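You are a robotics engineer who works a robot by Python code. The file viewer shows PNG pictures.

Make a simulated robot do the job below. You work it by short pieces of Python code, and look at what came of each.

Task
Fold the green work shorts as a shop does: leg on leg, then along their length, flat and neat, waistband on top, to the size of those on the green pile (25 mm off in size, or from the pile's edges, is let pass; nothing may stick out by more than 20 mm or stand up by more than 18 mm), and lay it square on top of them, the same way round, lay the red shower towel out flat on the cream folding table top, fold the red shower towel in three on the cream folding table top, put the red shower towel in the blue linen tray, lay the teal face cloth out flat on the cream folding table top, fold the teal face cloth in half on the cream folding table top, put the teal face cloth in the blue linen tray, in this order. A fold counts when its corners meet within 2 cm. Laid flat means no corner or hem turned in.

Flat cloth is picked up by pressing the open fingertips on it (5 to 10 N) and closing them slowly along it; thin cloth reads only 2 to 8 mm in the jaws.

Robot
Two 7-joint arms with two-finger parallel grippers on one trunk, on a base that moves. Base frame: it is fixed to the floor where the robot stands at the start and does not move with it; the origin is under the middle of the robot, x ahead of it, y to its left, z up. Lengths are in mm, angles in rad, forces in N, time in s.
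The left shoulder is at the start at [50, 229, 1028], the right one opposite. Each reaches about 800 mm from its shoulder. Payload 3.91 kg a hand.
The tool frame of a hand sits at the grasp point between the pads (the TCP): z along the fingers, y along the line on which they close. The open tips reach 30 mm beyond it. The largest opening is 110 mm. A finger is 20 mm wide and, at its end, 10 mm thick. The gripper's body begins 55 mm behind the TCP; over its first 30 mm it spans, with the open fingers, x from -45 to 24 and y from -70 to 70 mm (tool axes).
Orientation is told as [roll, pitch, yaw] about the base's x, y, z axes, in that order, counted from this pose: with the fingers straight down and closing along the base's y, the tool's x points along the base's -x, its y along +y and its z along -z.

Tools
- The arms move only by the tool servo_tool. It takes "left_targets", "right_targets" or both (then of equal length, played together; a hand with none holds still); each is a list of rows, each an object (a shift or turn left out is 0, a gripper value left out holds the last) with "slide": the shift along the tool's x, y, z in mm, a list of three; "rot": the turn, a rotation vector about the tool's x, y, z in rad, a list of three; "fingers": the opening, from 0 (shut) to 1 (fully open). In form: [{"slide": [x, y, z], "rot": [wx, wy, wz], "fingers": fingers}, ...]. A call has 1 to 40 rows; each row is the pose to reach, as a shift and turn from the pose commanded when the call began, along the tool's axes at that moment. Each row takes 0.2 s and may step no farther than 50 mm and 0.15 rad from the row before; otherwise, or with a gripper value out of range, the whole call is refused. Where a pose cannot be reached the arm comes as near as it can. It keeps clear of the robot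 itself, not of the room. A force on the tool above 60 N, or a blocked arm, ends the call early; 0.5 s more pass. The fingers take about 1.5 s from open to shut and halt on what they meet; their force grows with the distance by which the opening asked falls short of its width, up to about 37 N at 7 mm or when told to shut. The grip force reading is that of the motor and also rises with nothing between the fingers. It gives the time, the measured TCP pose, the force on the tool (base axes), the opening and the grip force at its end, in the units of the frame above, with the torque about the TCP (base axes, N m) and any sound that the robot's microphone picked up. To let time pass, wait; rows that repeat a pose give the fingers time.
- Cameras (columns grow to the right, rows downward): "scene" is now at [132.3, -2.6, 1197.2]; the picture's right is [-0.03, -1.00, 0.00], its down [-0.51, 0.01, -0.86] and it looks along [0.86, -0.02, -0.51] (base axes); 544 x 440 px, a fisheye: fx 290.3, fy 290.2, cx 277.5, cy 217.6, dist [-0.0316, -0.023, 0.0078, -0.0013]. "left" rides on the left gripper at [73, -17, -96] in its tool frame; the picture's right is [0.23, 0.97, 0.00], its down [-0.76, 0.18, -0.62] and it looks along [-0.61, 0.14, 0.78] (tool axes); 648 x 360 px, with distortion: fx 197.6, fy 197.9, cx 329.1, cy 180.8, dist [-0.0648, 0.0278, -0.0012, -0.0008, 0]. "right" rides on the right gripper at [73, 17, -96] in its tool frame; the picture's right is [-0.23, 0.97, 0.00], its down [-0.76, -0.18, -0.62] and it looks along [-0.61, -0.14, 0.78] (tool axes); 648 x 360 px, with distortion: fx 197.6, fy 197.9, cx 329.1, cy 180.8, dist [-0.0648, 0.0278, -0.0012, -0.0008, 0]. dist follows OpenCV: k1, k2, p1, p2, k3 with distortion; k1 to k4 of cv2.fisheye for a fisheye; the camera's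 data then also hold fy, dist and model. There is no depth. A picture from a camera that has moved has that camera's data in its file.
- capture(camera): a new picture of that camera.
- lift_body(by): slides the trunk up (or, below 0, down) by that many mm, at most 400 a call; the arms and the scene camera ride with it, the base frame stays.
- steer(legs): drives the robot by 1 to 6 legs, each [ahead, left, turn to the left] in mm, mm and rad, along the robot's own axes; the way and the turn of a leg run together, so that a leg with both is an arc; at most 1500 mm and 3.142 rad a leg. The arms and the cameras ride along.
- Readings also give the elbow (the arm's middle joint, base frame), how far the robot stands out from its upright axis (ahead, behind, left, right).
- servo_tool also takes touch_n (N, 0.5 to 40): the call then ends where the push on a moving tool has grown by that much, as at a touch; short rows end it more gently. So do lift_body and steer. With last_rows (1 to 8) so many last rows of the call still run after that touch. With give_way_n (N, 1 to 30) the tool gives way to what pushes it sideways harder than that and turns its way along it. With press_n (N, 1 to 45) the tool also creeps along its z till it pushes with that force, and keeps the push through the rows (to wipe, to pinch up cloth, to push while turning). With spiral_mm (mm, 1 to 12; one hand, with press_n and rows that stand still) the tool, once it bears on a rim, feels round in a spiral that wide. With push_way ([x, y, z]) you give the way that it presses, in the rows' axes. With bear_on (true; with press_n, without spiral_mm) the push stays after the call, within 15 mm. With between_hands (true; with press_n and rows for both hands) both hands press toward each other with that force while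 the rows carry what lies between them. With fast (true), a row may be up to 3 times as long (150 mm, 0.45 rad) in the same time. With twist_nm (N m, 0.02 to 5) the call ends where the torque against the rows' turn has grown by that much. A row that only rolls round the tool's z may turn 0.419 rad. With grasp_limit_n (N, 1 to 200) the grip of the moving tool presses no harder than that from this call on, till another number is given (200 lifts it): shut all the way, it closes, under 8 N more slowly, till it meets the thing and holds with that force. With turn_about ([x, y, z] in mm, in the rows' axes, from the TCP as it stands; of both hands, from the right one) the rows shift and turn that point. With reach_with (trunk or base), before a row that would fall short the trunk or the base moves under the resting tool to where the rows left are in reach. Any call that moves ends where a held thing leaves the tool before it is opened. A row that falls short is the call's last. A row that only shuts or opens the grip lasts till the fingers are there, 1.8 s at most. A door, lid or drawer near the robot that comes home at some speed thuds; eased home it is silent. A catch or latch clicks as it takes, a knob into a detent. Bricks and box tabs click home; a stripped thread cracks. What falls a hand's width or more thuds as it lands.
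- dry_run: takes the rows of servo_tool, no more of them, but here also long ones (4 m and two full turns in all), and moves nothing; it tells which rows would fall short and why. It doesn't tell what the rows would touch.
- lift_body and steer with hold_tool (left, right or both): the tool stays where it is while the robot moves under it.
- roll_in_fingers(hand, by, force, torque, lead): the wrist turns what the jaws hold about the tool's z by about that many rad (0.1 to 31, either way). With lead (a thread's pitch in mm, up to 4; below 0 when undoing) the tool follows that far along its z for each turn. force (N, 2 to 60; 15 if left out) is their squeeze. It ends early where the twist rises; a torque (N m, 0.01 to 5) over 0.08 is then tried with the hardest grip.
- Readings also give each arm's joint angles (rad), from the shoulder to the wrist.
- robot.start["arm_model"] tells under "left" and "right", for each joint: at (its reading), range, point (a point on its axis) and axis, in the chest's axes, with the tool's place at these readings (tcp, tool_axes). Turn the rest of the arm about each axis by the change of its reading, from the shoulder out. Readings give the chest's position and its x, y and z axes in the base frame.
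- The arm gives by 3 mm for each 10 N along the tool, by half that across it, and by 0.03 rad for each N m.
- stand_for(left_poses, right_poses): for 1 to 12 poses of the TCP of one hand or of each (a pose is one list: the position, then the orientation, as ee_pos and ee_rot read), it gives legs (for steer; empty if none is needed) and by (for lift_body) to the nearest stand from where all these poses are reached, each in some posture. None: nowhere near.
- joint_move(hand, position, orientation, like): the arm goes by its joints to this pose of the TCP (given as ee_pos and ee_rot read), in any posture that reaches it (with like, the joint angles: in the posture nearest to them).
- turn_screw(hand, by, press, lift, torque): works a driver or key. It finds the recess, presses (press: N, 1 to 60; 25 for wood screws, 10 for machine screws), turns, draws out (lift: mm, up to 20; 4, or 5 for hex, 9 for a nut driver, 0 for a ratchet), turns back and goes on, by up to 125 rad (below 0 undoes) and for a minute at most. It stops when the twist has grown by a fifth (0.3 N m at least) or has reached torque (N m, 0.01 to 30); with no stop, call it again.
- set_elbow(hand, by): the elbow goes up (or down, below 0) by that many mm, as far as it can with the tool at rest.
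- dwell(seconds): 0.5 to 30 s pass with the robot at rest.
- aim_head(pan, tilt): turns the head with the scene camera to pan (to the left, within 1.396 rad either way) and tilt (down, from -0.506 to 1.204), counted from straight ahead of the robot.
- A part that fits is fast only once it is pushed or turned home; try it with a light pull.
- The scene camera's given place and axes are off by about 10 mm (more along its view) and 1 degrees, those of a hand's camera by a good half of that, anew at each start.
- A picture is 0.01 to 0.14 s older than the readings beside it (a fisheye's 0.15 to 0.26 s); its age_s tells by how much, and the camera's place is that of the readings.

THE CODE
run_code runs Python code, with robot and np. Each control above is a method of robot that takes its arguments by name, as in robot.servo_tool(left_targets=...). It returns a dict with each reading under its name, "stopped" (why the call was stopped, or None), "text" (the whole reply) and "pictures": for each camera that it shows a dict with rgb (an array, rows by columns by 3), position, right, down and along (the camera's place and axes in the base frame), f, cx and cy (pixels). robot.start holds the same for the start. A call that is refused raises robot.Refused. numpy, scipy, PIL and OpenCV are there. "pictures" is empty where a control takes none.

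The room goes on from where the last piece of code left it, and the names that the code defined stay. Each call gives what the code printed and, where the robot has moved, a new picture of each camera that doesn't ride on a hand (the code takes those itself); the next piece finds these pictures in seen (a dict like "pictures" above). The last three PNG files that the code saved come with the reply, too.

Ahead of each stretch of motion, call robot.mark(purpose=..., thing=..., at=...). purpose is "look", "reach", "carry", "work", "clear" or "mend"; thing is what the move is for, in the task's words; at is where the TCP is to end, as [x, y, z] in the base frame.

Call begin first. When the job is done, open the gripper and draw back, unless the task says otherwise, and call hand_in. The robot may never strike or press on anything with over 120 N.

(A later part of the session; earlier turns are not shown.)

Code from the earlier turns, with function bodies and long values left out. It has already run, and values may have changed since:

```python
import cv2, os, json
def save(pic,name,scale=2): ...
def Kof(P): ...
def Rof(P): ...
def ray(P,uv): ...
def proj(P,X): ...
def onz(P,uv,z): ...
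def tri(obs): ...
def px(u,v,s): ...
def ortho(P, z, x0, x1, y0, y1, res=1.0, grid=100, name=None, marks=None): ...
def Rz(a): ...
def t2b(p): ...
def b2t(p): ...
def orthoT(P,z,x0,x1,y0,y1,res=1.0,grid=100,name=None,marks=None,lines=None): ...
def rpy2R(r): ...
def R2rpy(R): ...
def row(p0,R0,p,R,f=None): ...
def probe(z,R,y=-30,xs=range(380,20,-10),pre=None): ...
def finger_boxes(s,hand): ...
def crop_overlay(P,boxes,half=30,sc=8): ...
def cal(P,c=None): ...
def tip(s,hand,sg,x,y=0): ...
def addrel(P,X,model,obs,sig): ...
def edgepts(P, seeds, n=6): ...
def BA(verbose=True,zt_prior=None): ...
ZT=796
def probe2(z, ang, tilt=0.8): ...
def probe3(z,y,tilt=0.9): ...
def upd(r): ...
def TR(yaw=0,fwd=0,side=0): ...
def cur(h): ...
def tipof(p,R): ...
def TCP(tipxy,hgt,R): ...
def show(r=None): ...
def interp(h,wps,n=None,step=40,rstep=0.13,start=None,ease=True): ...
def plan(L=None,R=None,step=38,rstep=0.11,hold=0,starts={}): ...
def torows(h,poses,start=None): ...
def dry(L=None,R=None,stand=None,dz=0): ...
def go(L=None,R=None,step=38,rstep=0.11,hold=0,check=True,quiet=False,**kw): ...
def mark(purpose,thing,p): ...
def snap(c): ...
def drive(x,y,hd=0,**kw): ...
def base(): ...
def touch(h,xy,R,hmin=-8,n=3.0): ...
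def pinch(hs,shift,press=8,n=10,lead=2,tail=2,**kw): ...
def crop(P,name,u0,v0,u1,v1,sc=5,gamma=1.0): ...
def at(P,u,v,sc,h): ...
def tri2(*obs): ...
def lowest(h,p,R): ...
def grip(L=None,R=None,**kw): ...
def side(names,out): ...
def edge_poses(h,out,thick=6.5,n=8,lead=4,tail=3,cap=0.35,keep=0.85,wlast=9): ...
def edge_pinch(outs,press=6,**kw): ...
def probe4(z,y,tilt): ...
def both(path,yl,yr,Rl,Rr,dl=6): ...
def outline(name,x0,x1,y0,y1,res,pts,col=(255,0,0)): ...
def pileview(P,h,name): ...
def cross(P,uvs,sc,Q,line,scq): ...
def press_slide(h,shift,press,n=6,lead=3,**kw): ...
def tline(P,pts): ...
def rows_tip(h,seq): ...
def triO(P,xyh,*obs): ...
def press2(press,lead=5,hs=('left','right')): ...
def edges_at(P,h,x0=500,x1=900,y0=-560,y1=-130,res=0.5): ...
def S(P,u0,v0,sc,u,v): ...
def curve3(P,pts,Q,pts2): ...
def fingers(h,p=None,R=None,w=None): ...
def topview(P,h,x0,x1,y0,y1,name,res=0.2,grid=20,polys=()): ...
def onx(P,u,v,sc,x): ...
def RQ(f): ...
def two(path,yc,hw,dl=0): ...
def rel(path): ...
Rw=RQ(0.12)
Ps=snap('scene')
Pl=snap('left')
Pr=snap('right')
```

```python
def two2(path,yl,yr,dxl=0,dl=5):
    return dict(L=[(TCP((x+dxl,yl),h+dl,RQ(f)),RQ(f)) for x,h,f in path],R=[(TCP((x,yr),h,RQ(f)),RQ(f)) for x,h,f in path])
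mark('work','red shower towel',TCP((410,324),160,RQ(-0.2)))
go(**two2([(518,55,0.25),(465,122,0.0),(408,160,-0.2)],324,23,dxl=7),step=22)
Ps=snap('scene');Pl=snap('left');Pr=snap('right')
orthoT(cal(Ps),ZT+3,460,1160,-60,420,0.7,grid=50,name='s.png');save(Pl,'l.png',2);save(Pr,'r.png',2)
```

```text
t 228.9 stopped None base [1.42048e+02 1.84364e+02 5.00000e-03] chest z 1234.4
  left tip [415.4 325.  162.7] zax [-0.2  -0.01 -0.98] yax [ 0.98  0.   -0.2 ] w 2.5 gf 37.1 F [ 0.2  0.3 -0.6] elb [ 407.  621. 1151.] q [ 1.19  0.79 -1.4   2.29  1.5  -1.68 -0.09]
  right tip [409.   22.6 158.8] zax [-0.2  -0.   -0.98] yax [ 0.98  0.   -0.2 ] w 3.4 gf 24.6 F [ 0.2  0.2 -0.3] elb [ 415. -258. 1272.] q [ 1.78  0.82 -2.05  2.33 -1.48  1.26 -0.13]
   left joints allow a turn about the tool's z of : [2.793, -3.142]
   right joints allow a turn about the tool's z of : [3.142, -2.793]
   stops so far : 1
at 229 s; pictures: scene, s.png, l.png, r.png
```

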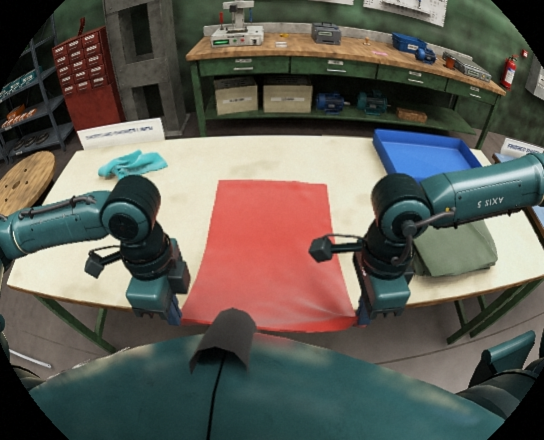

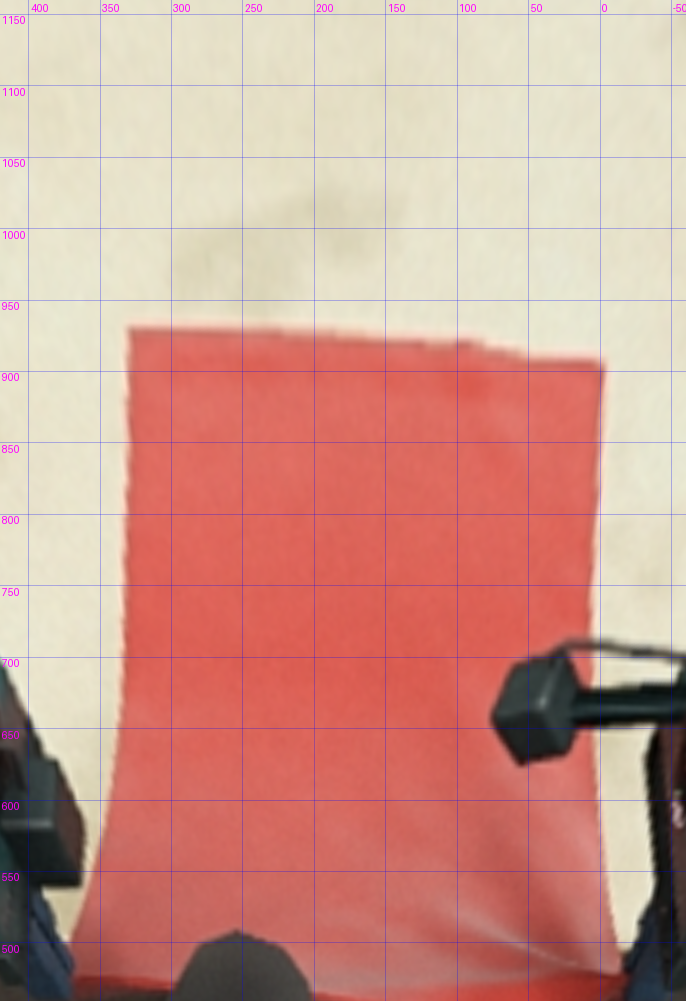

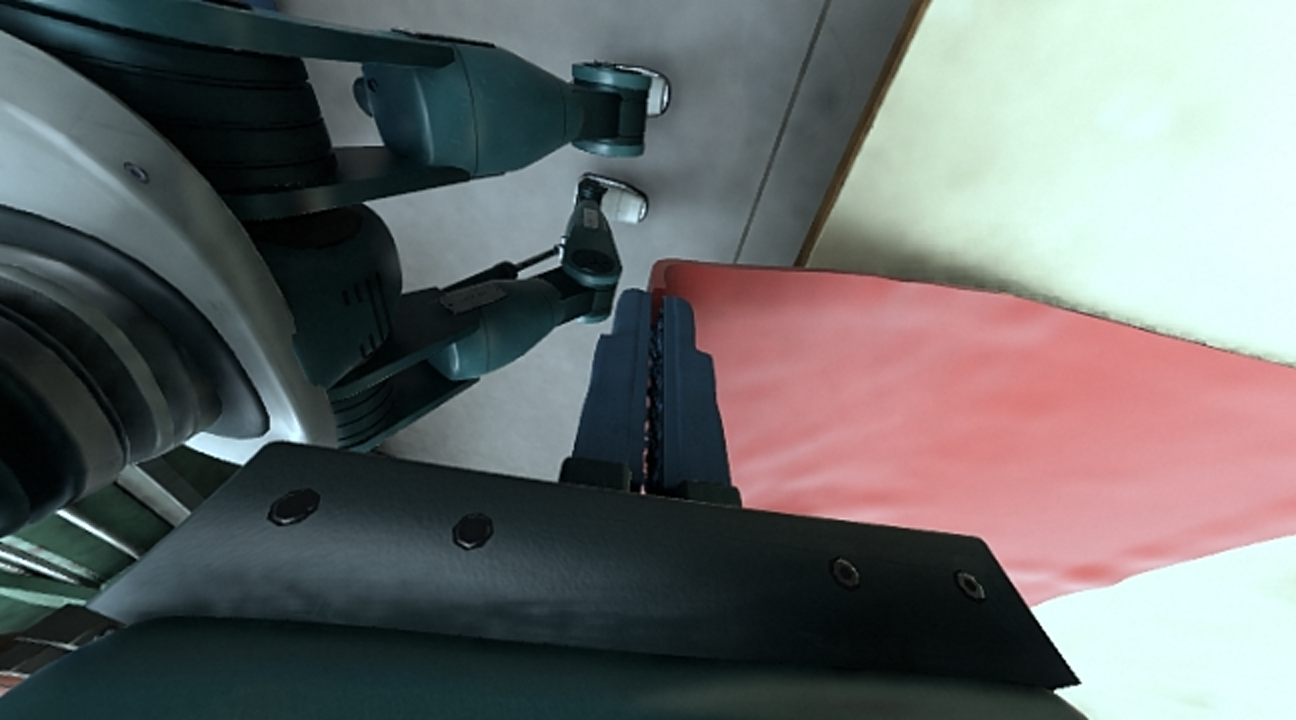

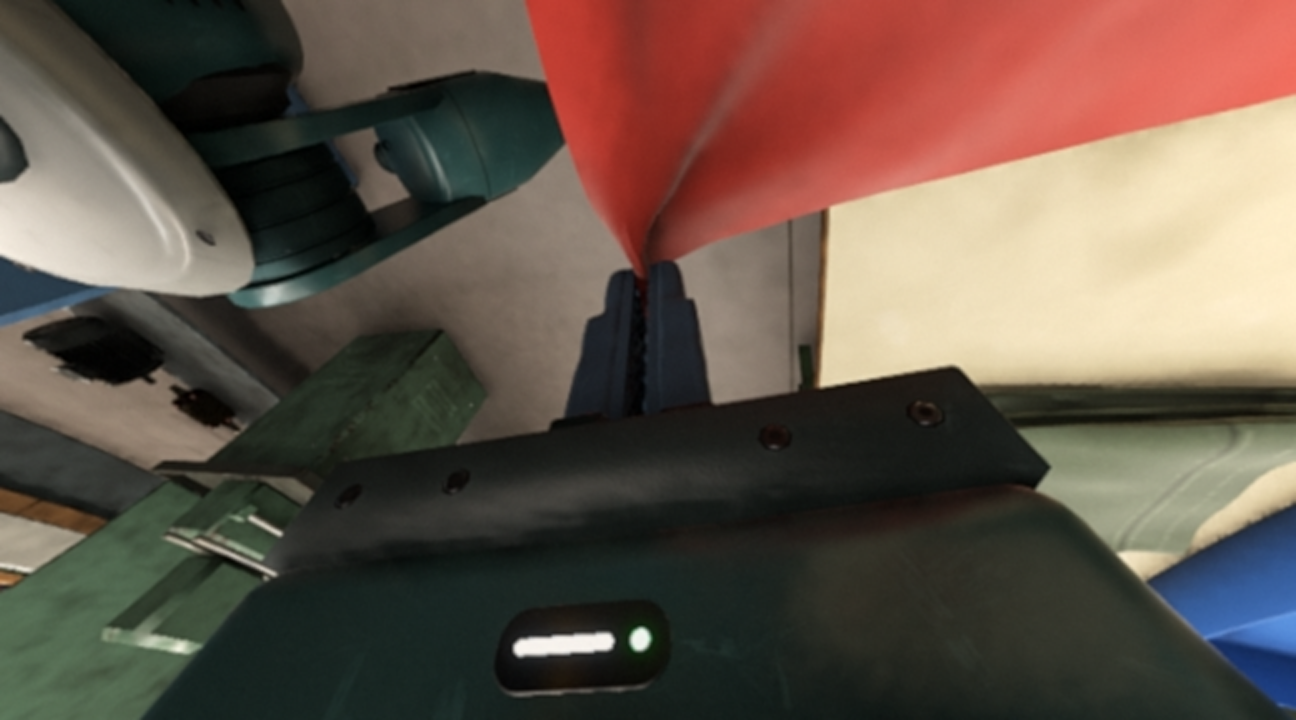

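```python
go(L=[(TCP((386,325),165,RQ(-0.3)),RQ(-0.3))],R=[(TCP((399,23),160,RQ(-0.3)),RQ(-0.3))],step=12,quiet=True)
Ps=snap('scene');orthoT(cal(Ps),ZT+3,460,1000,-60,420,0.7,grid=50,name='r.png')
mark('work','red shower towel',TCP((555,325),165,RQ(-0.3)))
drive(305,base()[1]);show()
Ps=snap('scene');Pl=snap('left');Pr=snap('right')
orthoT(cal(Ps),ZT+3,460,1000,-60,420,0.7,grid=50,name='s.png');save(Pl,'l.png',2)
```

```text
t 232.1 stopped None base [ 3.04027e+02  1.83800e+02 -1.00000e-03] chest z 1234.5
  left tip [549.1 322.9 165.3] zax [-0.3   0.   -0.96] yax [ 0.96 -0.   -0.3 ] w 2.5 gf 37.0 F [-0.   0.1 -0.3] elb [ 571.  619. 1146.] q [ 1.17  0.79 -1.4   2.31  1.58 -1.7  -0.05]
  right tip [559.3  21.  160. ] zax [-0.3   0.   -0.95] yax [ 0.95 -0.01 -0.3 ] w 3.4 gf 24.3 F [-0.4  0.1  0.1] elb [ 577. -258. 1267.] q [ 1.75  0.81 -2.04  2.29 -1.38  1.28 -0.19]
   stops so far : 1
at 232 s; pictures: scene, r.png, s.png, l.png
```

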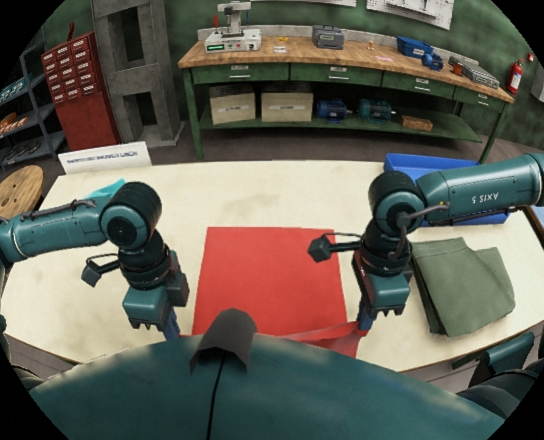

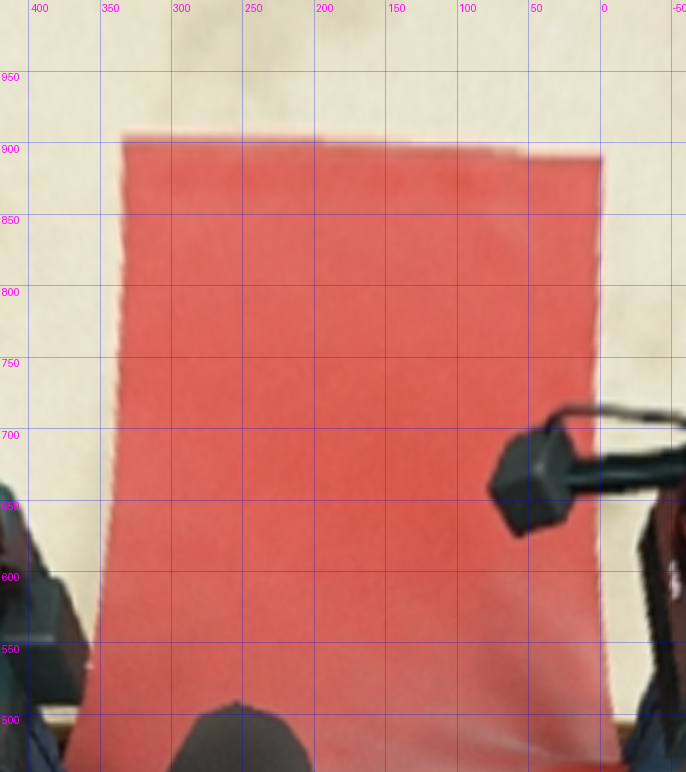

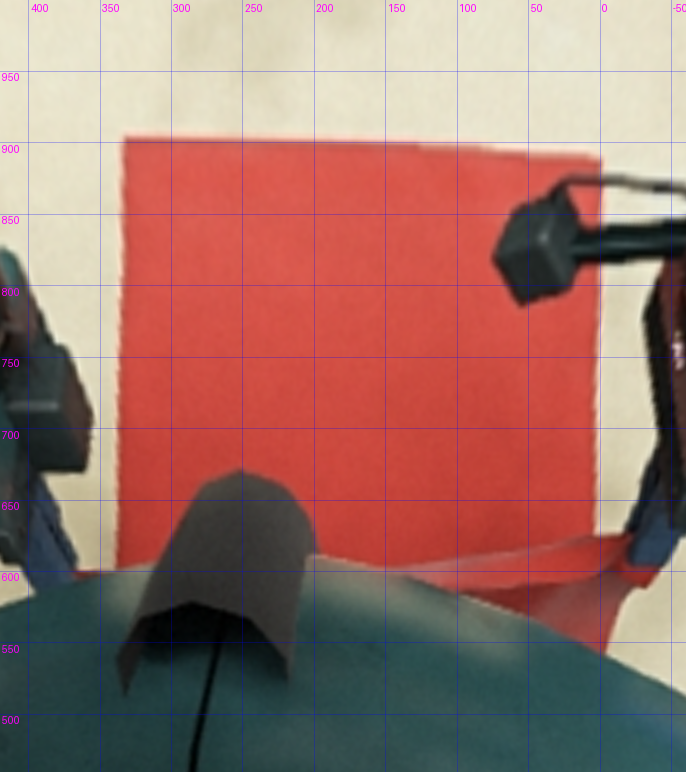

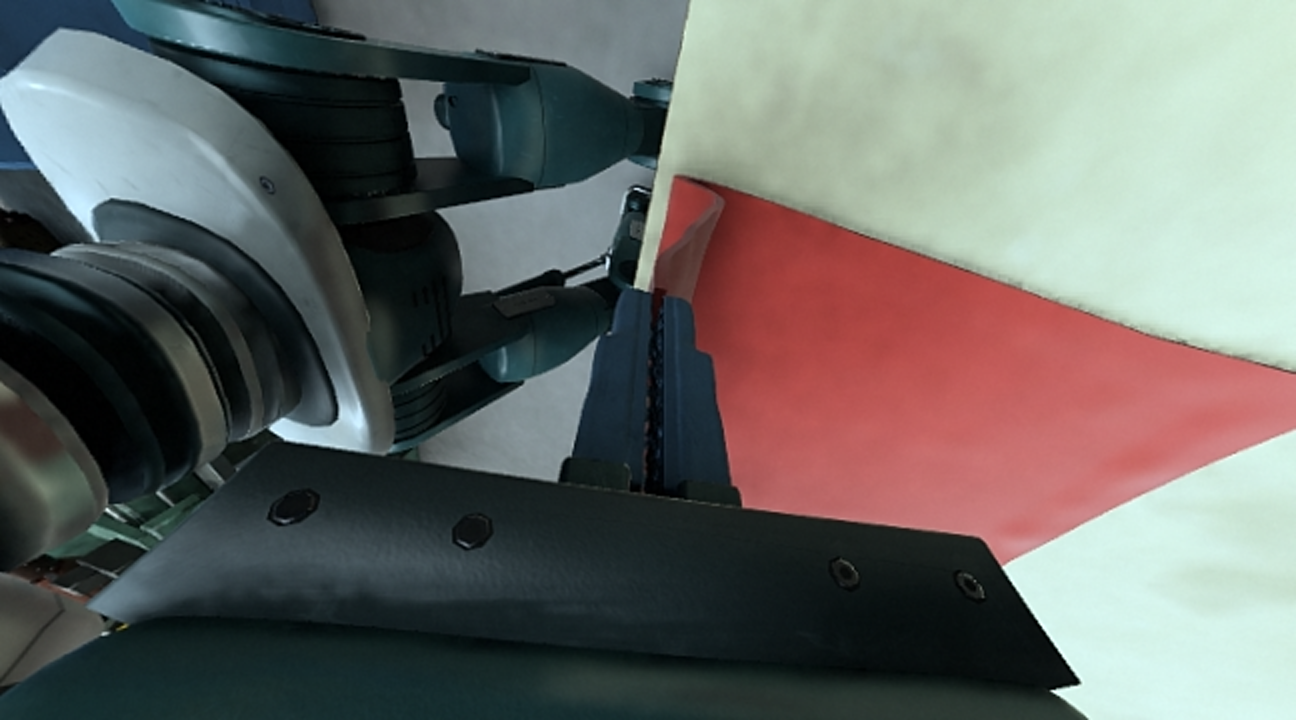

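```python
mark('work','red shower towel',TCP((696,321),26,RQ(-0.6)))
go(L=[(TCP((x,y),h,RQ(f)),RQ(f)) for x,y,h,f in((612,322,138,-0.42),(668,321,82,-0.55),(692,321,30,-0.6))],
   R=[(TCP((x,y),h,RQ(f)),RQ(f)) for x,y,h,f in((602,18,128,-0.42),(648,17,76,-0.55),(668,16,25,-0.6))],step=24)
Ps=snap('scene');Pl=snap('left');Pr=snap('right')
orthoT(cal(Ps),ZT+8,460,1000,-60,420,0.6,grid=50,name='s.png');save(Pl,'l.png',2);save(Pr,'r.png',2)
```

```text
t 235.3 stopped None base [ 3.04634e+02  1.84163e+02 -1.00000e-03] chest z 1235.0
  left tip [691.9 320.4  30.7] zax [-0.56 -0.01 -0.83] yax [ 0.83  0.   -0.56] w 2.5 gf 36.7 F [ 0.1 -0.3  0.1] elb [ 609.  523. 1093.] q [ 1.05  0.43 -1.46  1.23  1.6  -1.72 -0.76]
  right tip [668.6  16.4  25.1] zax [-0.56 -0.   -0.83] yax [ 0.83  0.   -0.56] w 3.4 gf 24.3 F [-0.3  0.5  0.3] elb [ 629. -173. 1170.] q [ 1.37  0.48 -2.05  1.36 -1.16  1.39 -0.82]
   left joints allow a turn about the tool's z of : [2.094, -3.665]
   right joints allow a turn about the tool's z of : [4.014, -2.094]
   stops so far : 1
at 235 s; pictures: scene, s.png, l.png, r.png
```

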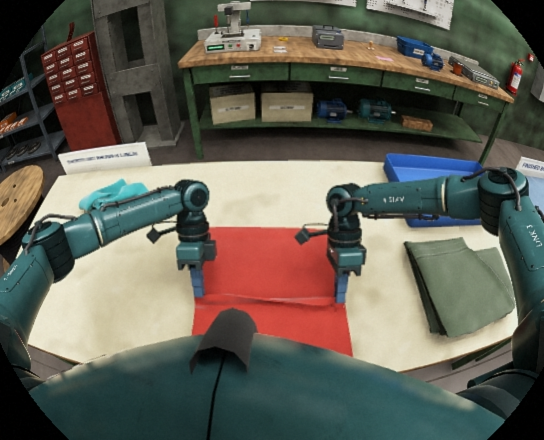

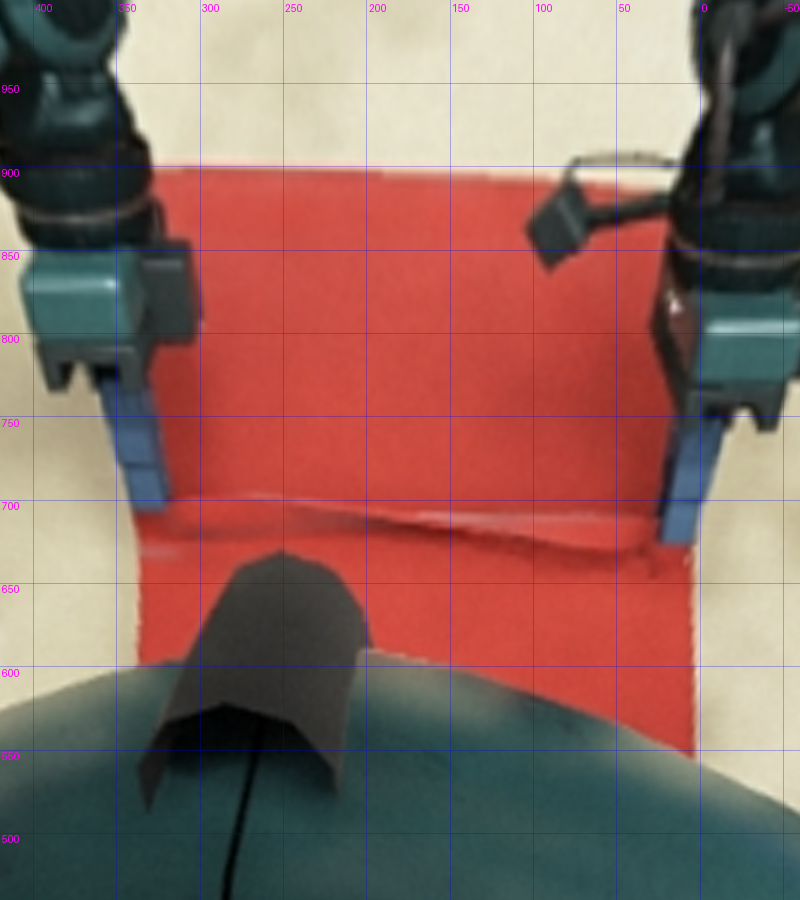

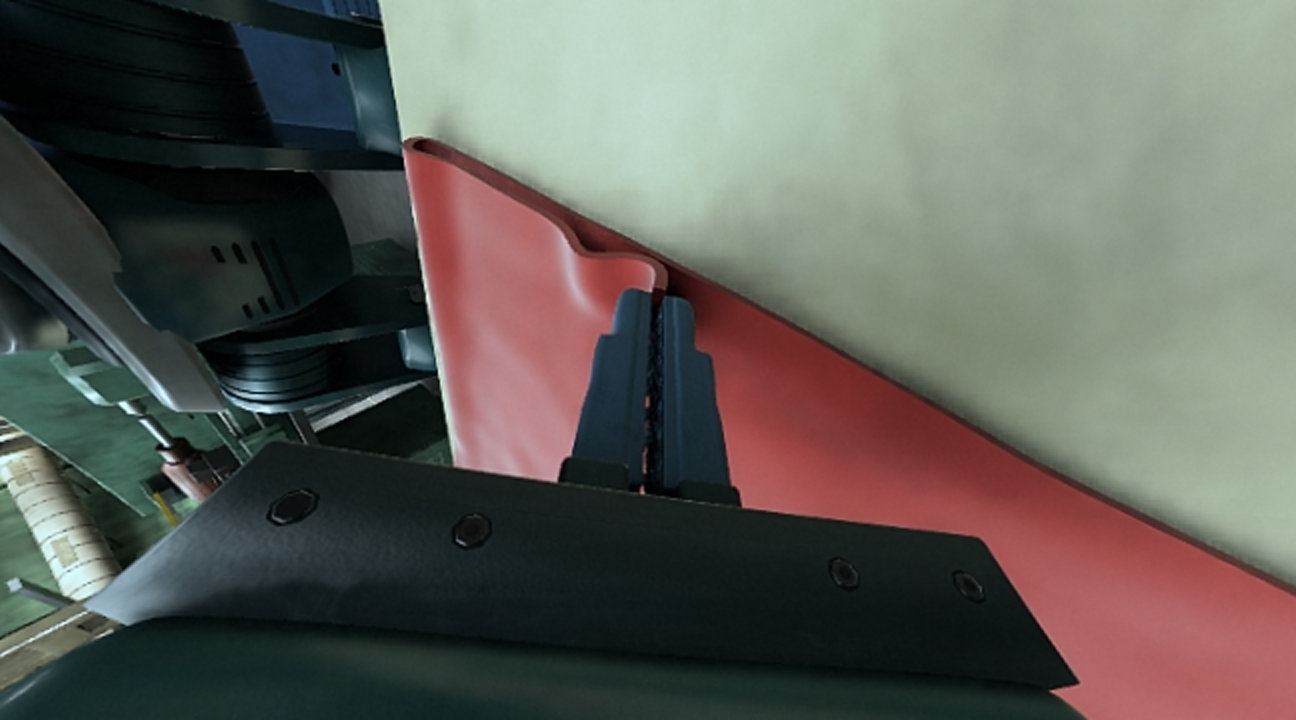

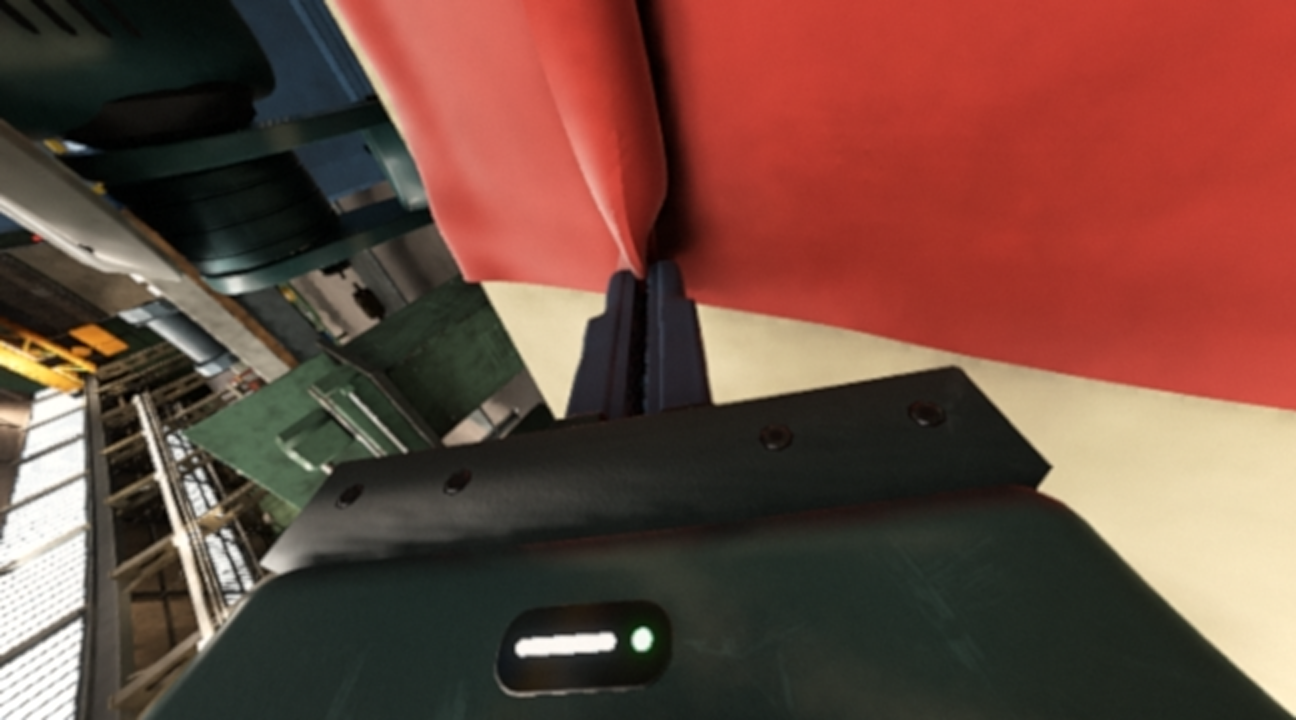

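```python
for h in(6,12,18): print(h,at(Pl,410,143,2,h),at(Pr,470,280,2,h))
topview(Pl,8,480,930,280,400,'l.png',res=0.4,grid=20,polys=fingers('left'));topview(Pr,8,480,930,-20,100,'r.png',res=0.4,grid=20,polys=fingers('right'));side(['l.png','r.png'],'s.png')
```

```text
6 [510.6 324.9] [498.4  -8.6]
12 [521.7 328.1] [511.8  -3.8]
18 [532.8 331.4] [525.2   1. ]
at 235 s; pictures: s.png
```

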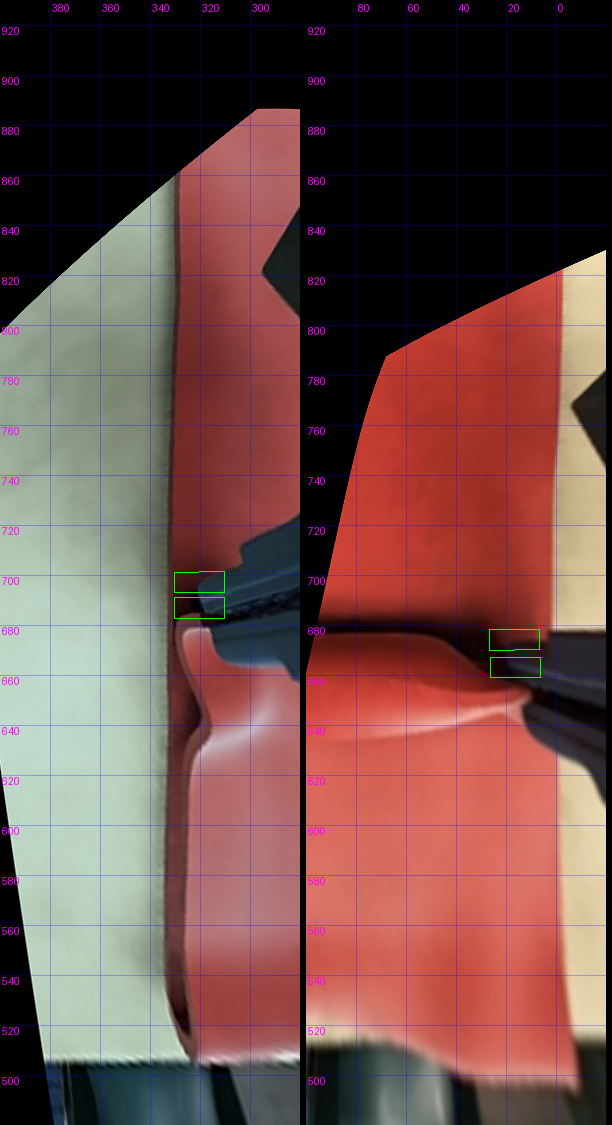

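```python
go(L=[(TCP((699,322),25,RQ(-0.6)),RQ(-0.6))],R=[(TCP((671,16),20,RQ(-0.6)),RQ(-0.6))],quiet=True)
mark('clear','red shower towel',TCP((760,322),85,RQ(-0.2)))
grip(L=0.16,R=0.16)
go(L=[(TCP((x,322),h,RQ(f)),RQ(f),o) for x,h,f,o in((718,33,-0.58,0.16),(742,55,-0.42,0.2),(760,90,-0.2,0.3))],
   R=[(TCP((x,16),h,RQ(f)),RQ(f),o) for x,h,f,o in((694,28,-0.58,0.16),(722,50,-0.42,0.2),(748,85,-0.2,0.3))],step=24)
Ps=snap('scene');Pl=snap('left');Pr=snap('right')
orthoT(cal(Ps),ZT+8,460,1000,-60,420,0.6,grid=50,name='s.png');save(Pl,'l.png',2);save(Pr,'r.png',2)
```

```text
t 239.0 stopped None base [ 3.04619e+02  1.83940e+02 -1.00000e-03] chest z 1233.4
  left tip [759.8 321.7  89.9] zax [-0.19  0.   -0.98] yax [ 0.98 -0.   -0.19] w 32.5 gf 0.0 F [ 0.   0.2 -0.6] elb [ 615.  554. 1136.] q [ 1.2   0.54 -1.45  1.49  1.42 -1.59 -0.63]
  right tip [747.9  15.8  84.2] zax [-0.2   0.   -0.98] yax [ 0.98 -0.   -0.2 ] w 33.4 gf 0.1 F [ 0.  -0.1  0.1] elb [ 625. -197. 1226.] q [ 1.57  0.56 -2.02  1.55 -1.37  1.24 -0.66]
   left joints allow a turn about the tool's z of : [2.269, -3.665]
   right joints allow a turn about the tool's z of : [3.84, -2.269]
   stops so far : 1
at 239 s; pictures: scene, s.png, l.png, r.png
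```

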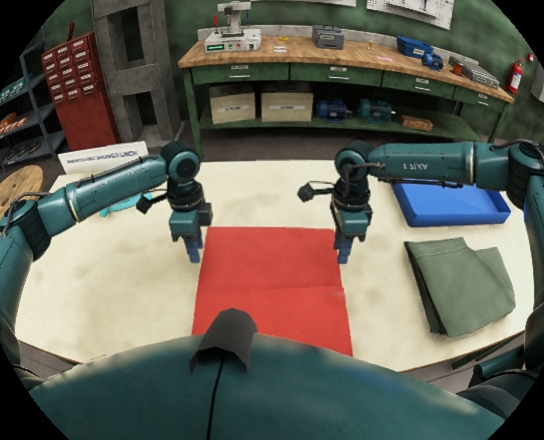

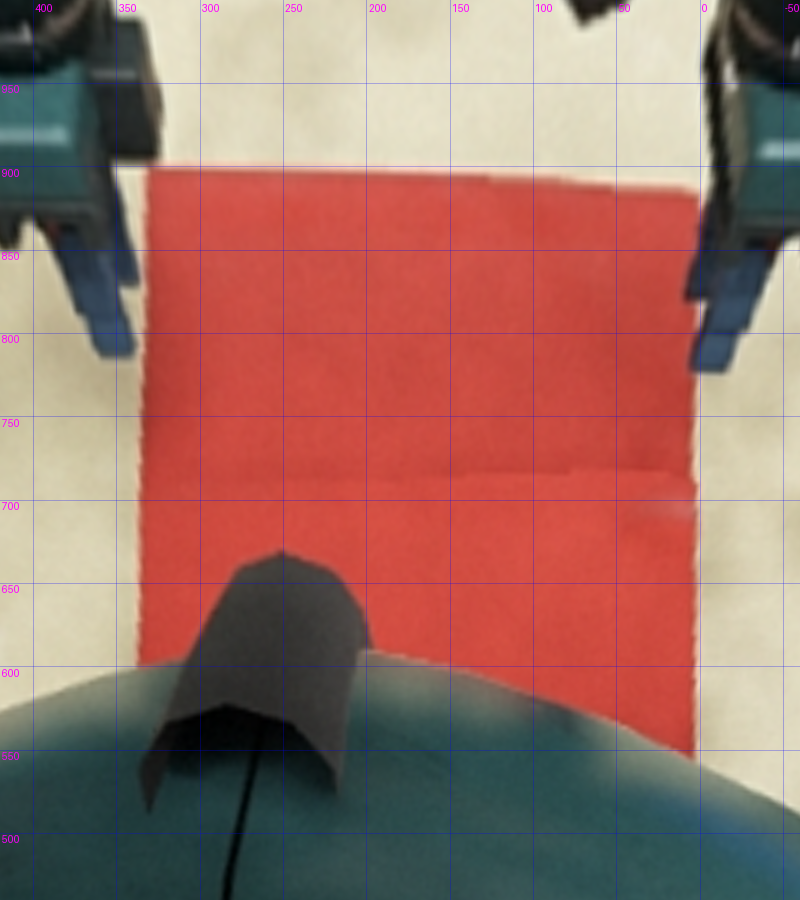

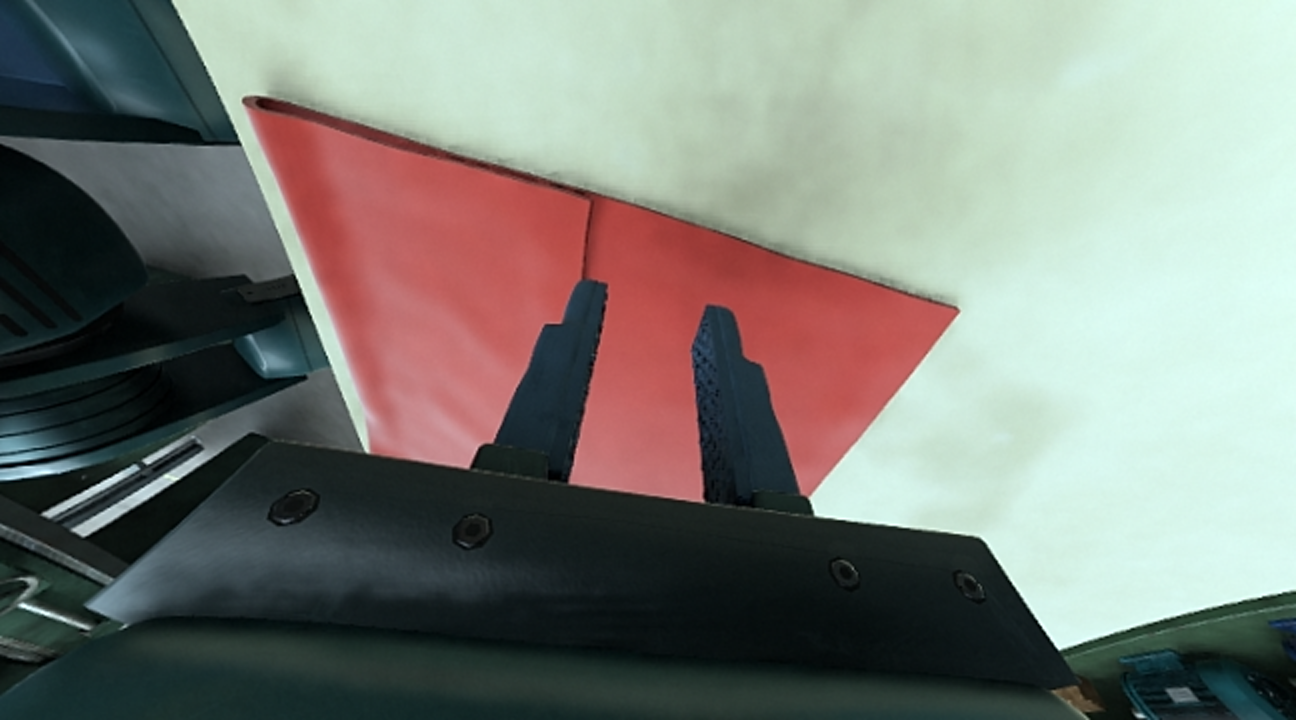

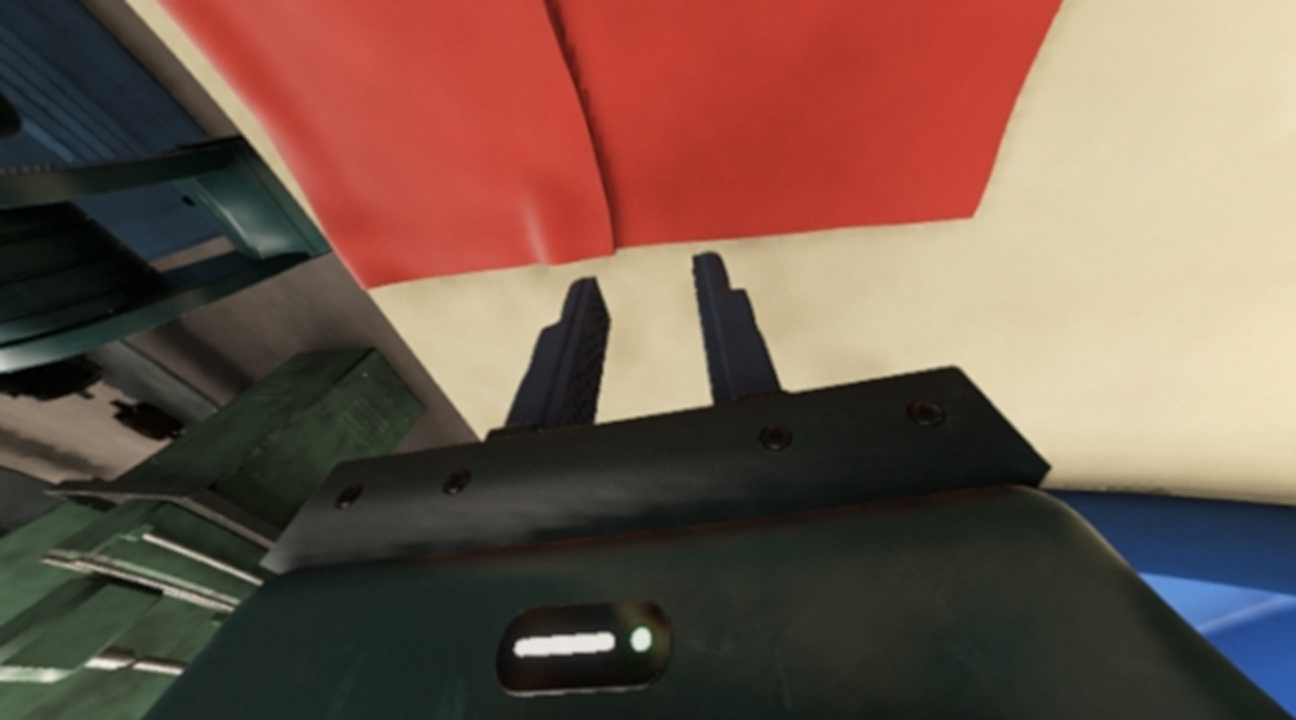

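```python
print('left  fold',at(Pl,243,100,2,12),'hem',at(Pl,591,200,2,8),'far',at(Pl,959,310,2,4))
print('right fold',at(Pr,368,289,2,14),'hem',at(Pr,614,253,2,10),'far',at(Pr,973,217,2,4))
topview(Pl,7,480,930,100,380,'l.png',res=0.5,grid=50);topview(Pr,7,480,930,-30,200,'r.png',res=0.5,grid=50);side(['l.png','r.png'],'s.png')
```

```text
left  fold [524.  329.1] hem [710.3 328.5] far [907.8 328.2]
right fold [520.9   0.8] hem [7.083e+02 6.000e-01] far [885.5  -5.3]
at 239 s; pictures: s.png
```

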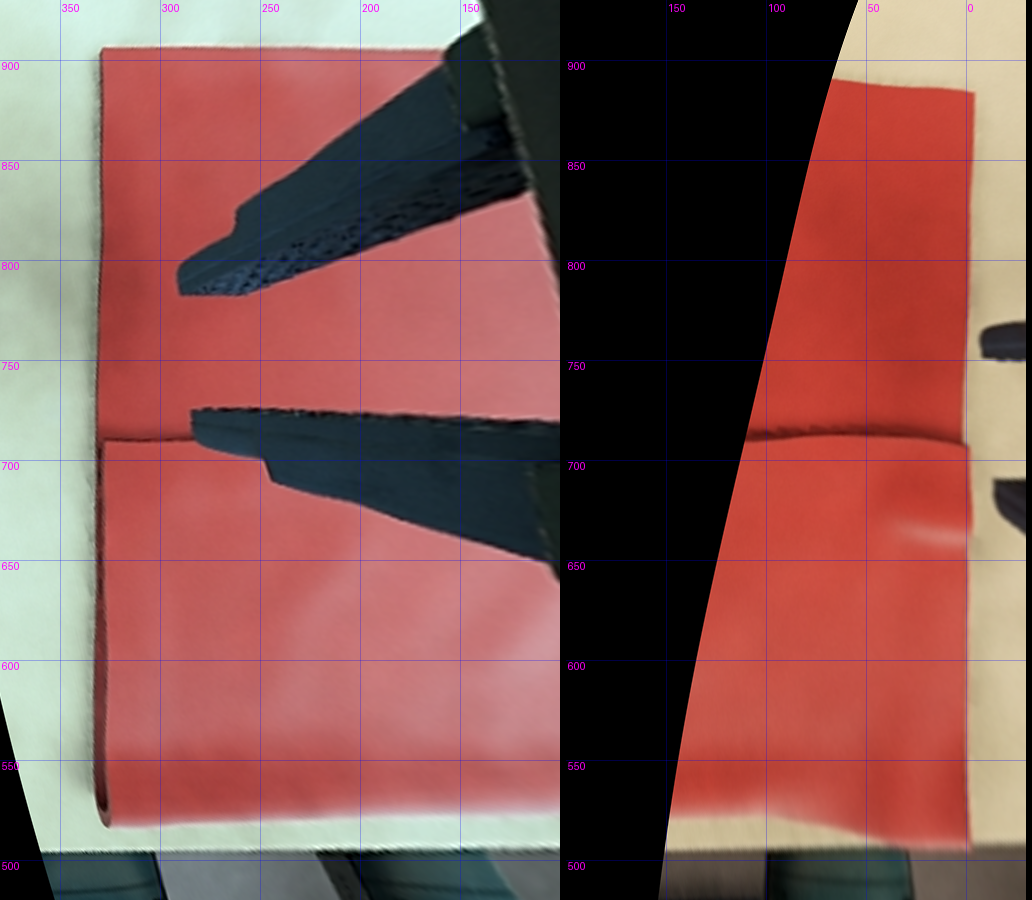

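```python
R0q=RQ(0.0)
mark('mend','red shower towel',TCP((608,26),10,R0q))
go(L=[(TCP((660,312),50,R0q),R0q),(TCP((625,310),20,R0q),R0q)],R=[(TCP((660,24),46,R0q),R0q),(TCP((625,26),15,R0q),R0q)],step=28,quiet=True)
def slide2(sh,press,n=5,lead=4,tail=1):
    a={}
    for h,s in sh.items():
        p,R=cur(h);ps=[(p,R,None)]*lead+[(p+np.array([s[0],s[1],0.])*(i/n),R,None) for i in range(1,n+1)];a[h+'_targets']=torows(h,ps+[ps[-1]]*tail)
    r=upd(robot.servo_tool(press_n=press,**a));show();return r
slide2({'left':(-3,0),'right':(-17,0)},3.0)
Ps=snap('scene');Pl=snap('left');Pr=snap('right')
orthoT(cal(Ps),ZT+8,460,1000,-60,420,0.6,grid=50,name='s.png');save(Pl,'l.png',2);save(Pr,'r.png',2)
```

```text
t 243.4 stopped None base [ 3.04580e+02  1.84032e+02 -1.00000e-03] chest z 1234.4
  left tip [624.5 309.1  15.1] zax [ 0.  0. -1.] yax [1.   0.01 0.  ] w 32.5 gf 0.1 F [2.4 0.  2.5] elb [ 563.  597. 1094.] q [ 0.98  0.7  -1.64  2.04  0.95 -1.4  -0.14]
  right tip [609.1  25.8  11.6] zax [ 0.01  0.   -1.  ] yax [1.   0.   0.01] w 33.4 gf 0.0 F [2.4 0.4 3.3] elb [ 598. -230. 1186.] q [ 1.42  0.69 -2.19  2.11 -2.1   1.05  0.04]
   left joints allow a turn about the tool's z of : [3.316, -4.189]
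   right joints allow a turn about the tool's z of : [3.84, -3.142]
   stops so far : 1
at 243 s; pictures: scene, s.png, l.png, r.png
```

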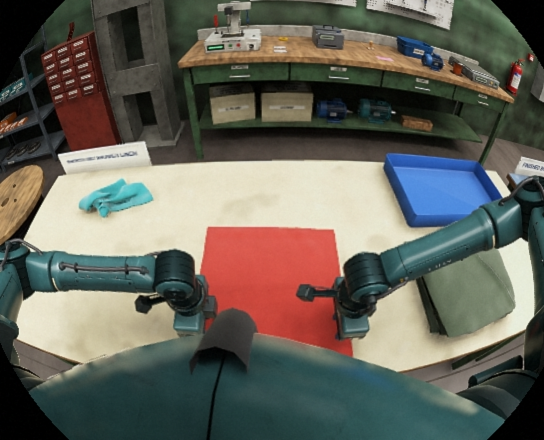

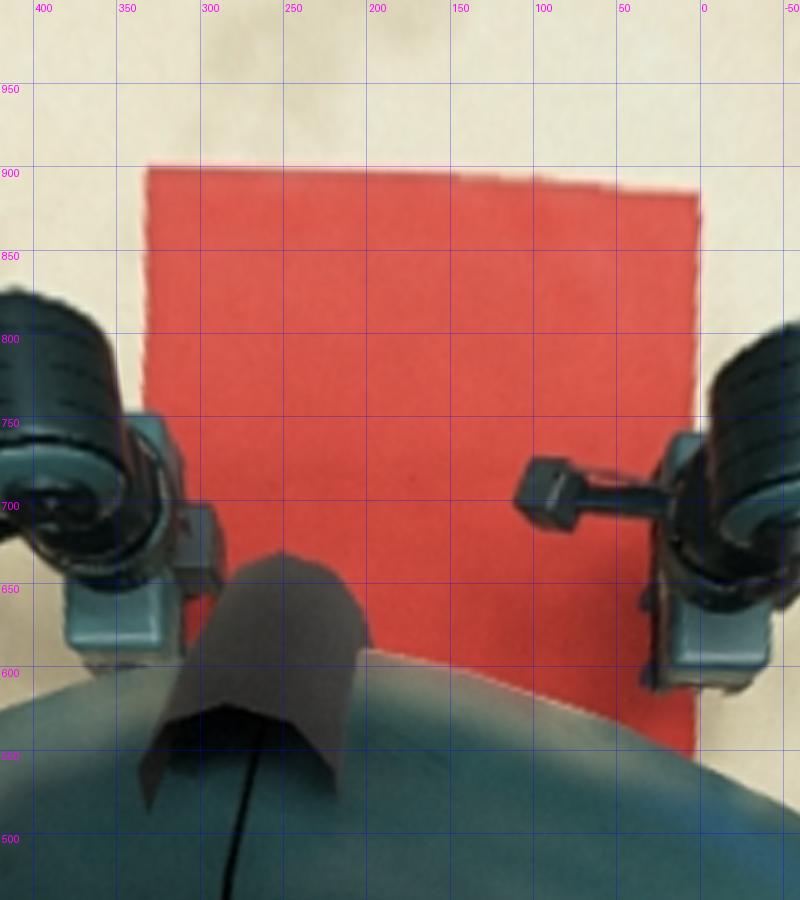

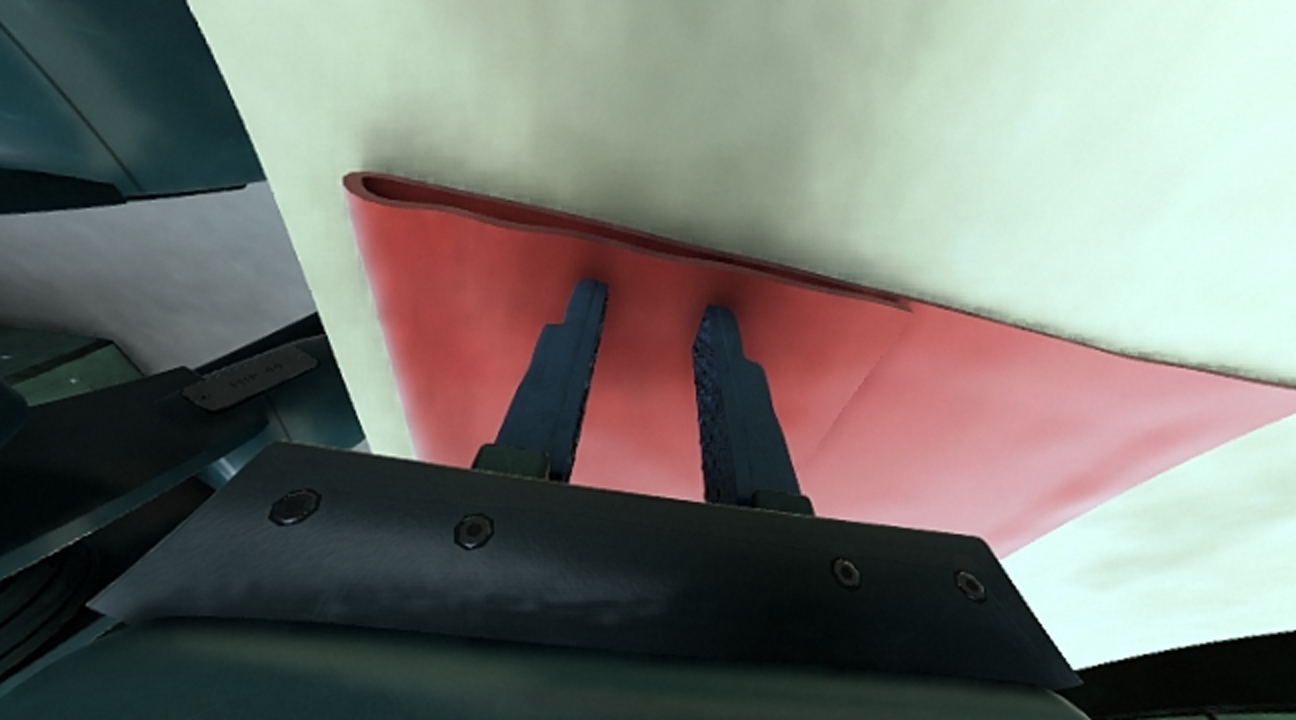

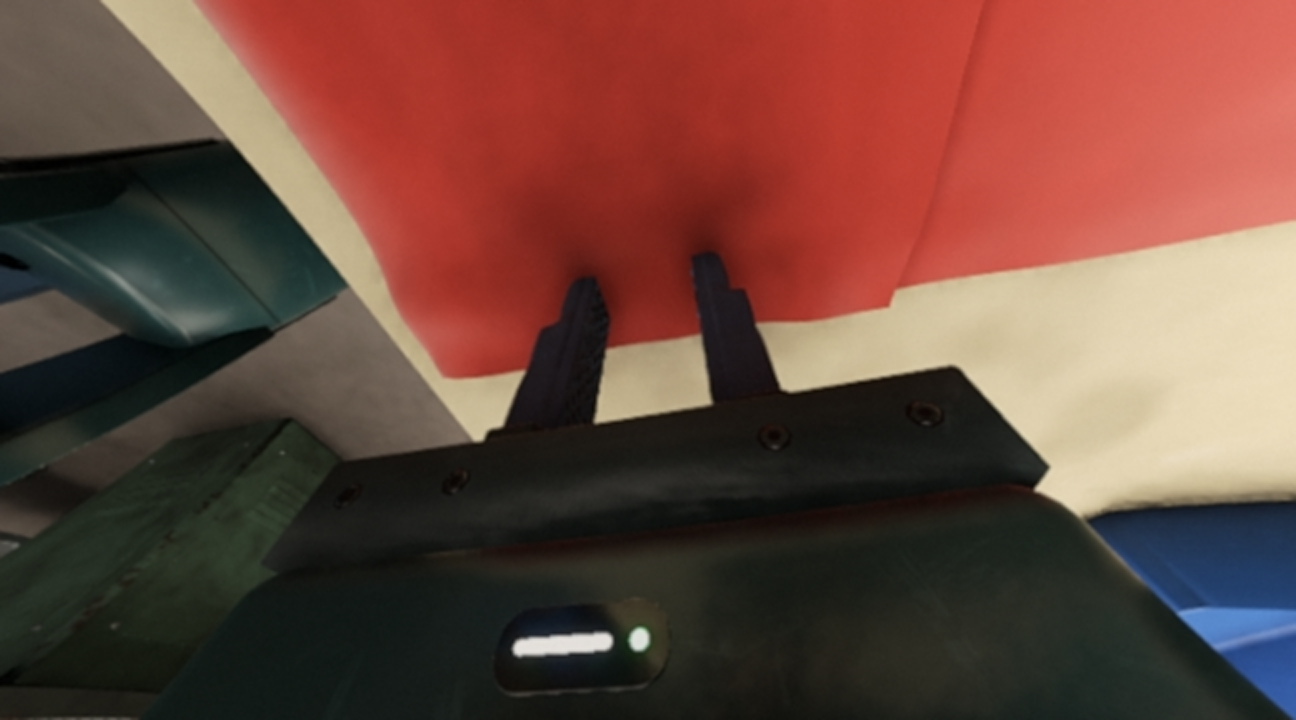

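```python
print('left  fold',at(Pl,343,180,2,17),'hem',at(Pl,914,311,2,14))
print('right fold',at(Pr,443,377,2,16),'hem',at(Pr,890,306,2,11),at(Pr,960,100,2,11),at(Pr,985,0,2,11))
topview(Pl,13,480,930,100,380,'l.png',res=0.5,grid=50);topview(Pr,10,480,930,-30,200,'r.png',res=0.5,grid=50);side(['l.png','r.png'],'s.png')
```

```text
left  fold [532.9 335.5] hem [715.  333.3]
right fold [516.3   6.5] hem [701.   -2.2] [711.2  65.2] [711.3  86. ]
at 243 s; pictures: s.png
```

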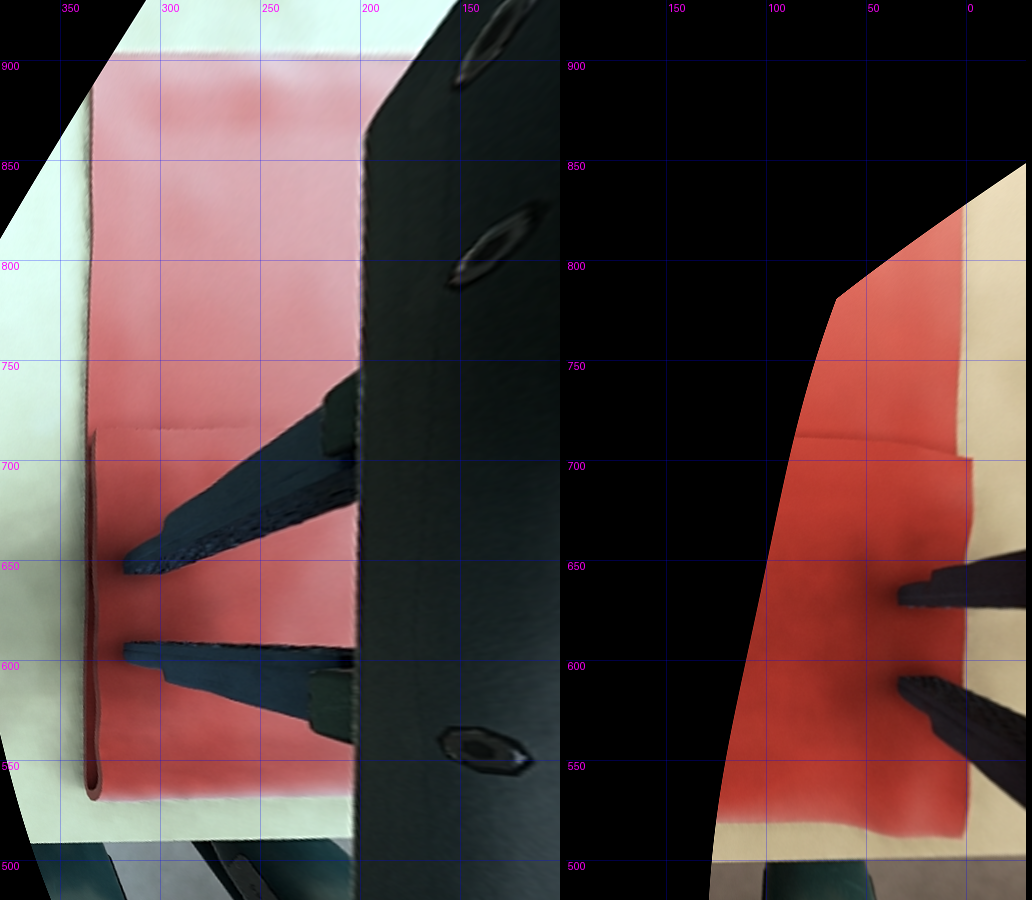

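```python
def snapavg(cam,n=8):
    Q=[snap(cam) for i in range(n)];P=dict(Q[-1]);P['rgb']=np.mean([q['rgb'].astype(float) for q in Q],0).round().astype(np.uint8);return P
def enh(P,lo=None,hi=None,ch=0):
    Q=dict(P);g=P['rgb'][...,ch].astype(float);b=cv2.GaussianBlur(g,(0,0),4);e=np.clip(128+(g-b)*9,0,255).astype(np.uint8);Q['rgb']=np.dstack([e]*3);return Q
Ps=snapavg('scene',10)
topview(enh(Ps),8,560,940,-40,380,'s.png',res=0.45,grid=50)
```

```text
at 243 s; pictures: s.png
```

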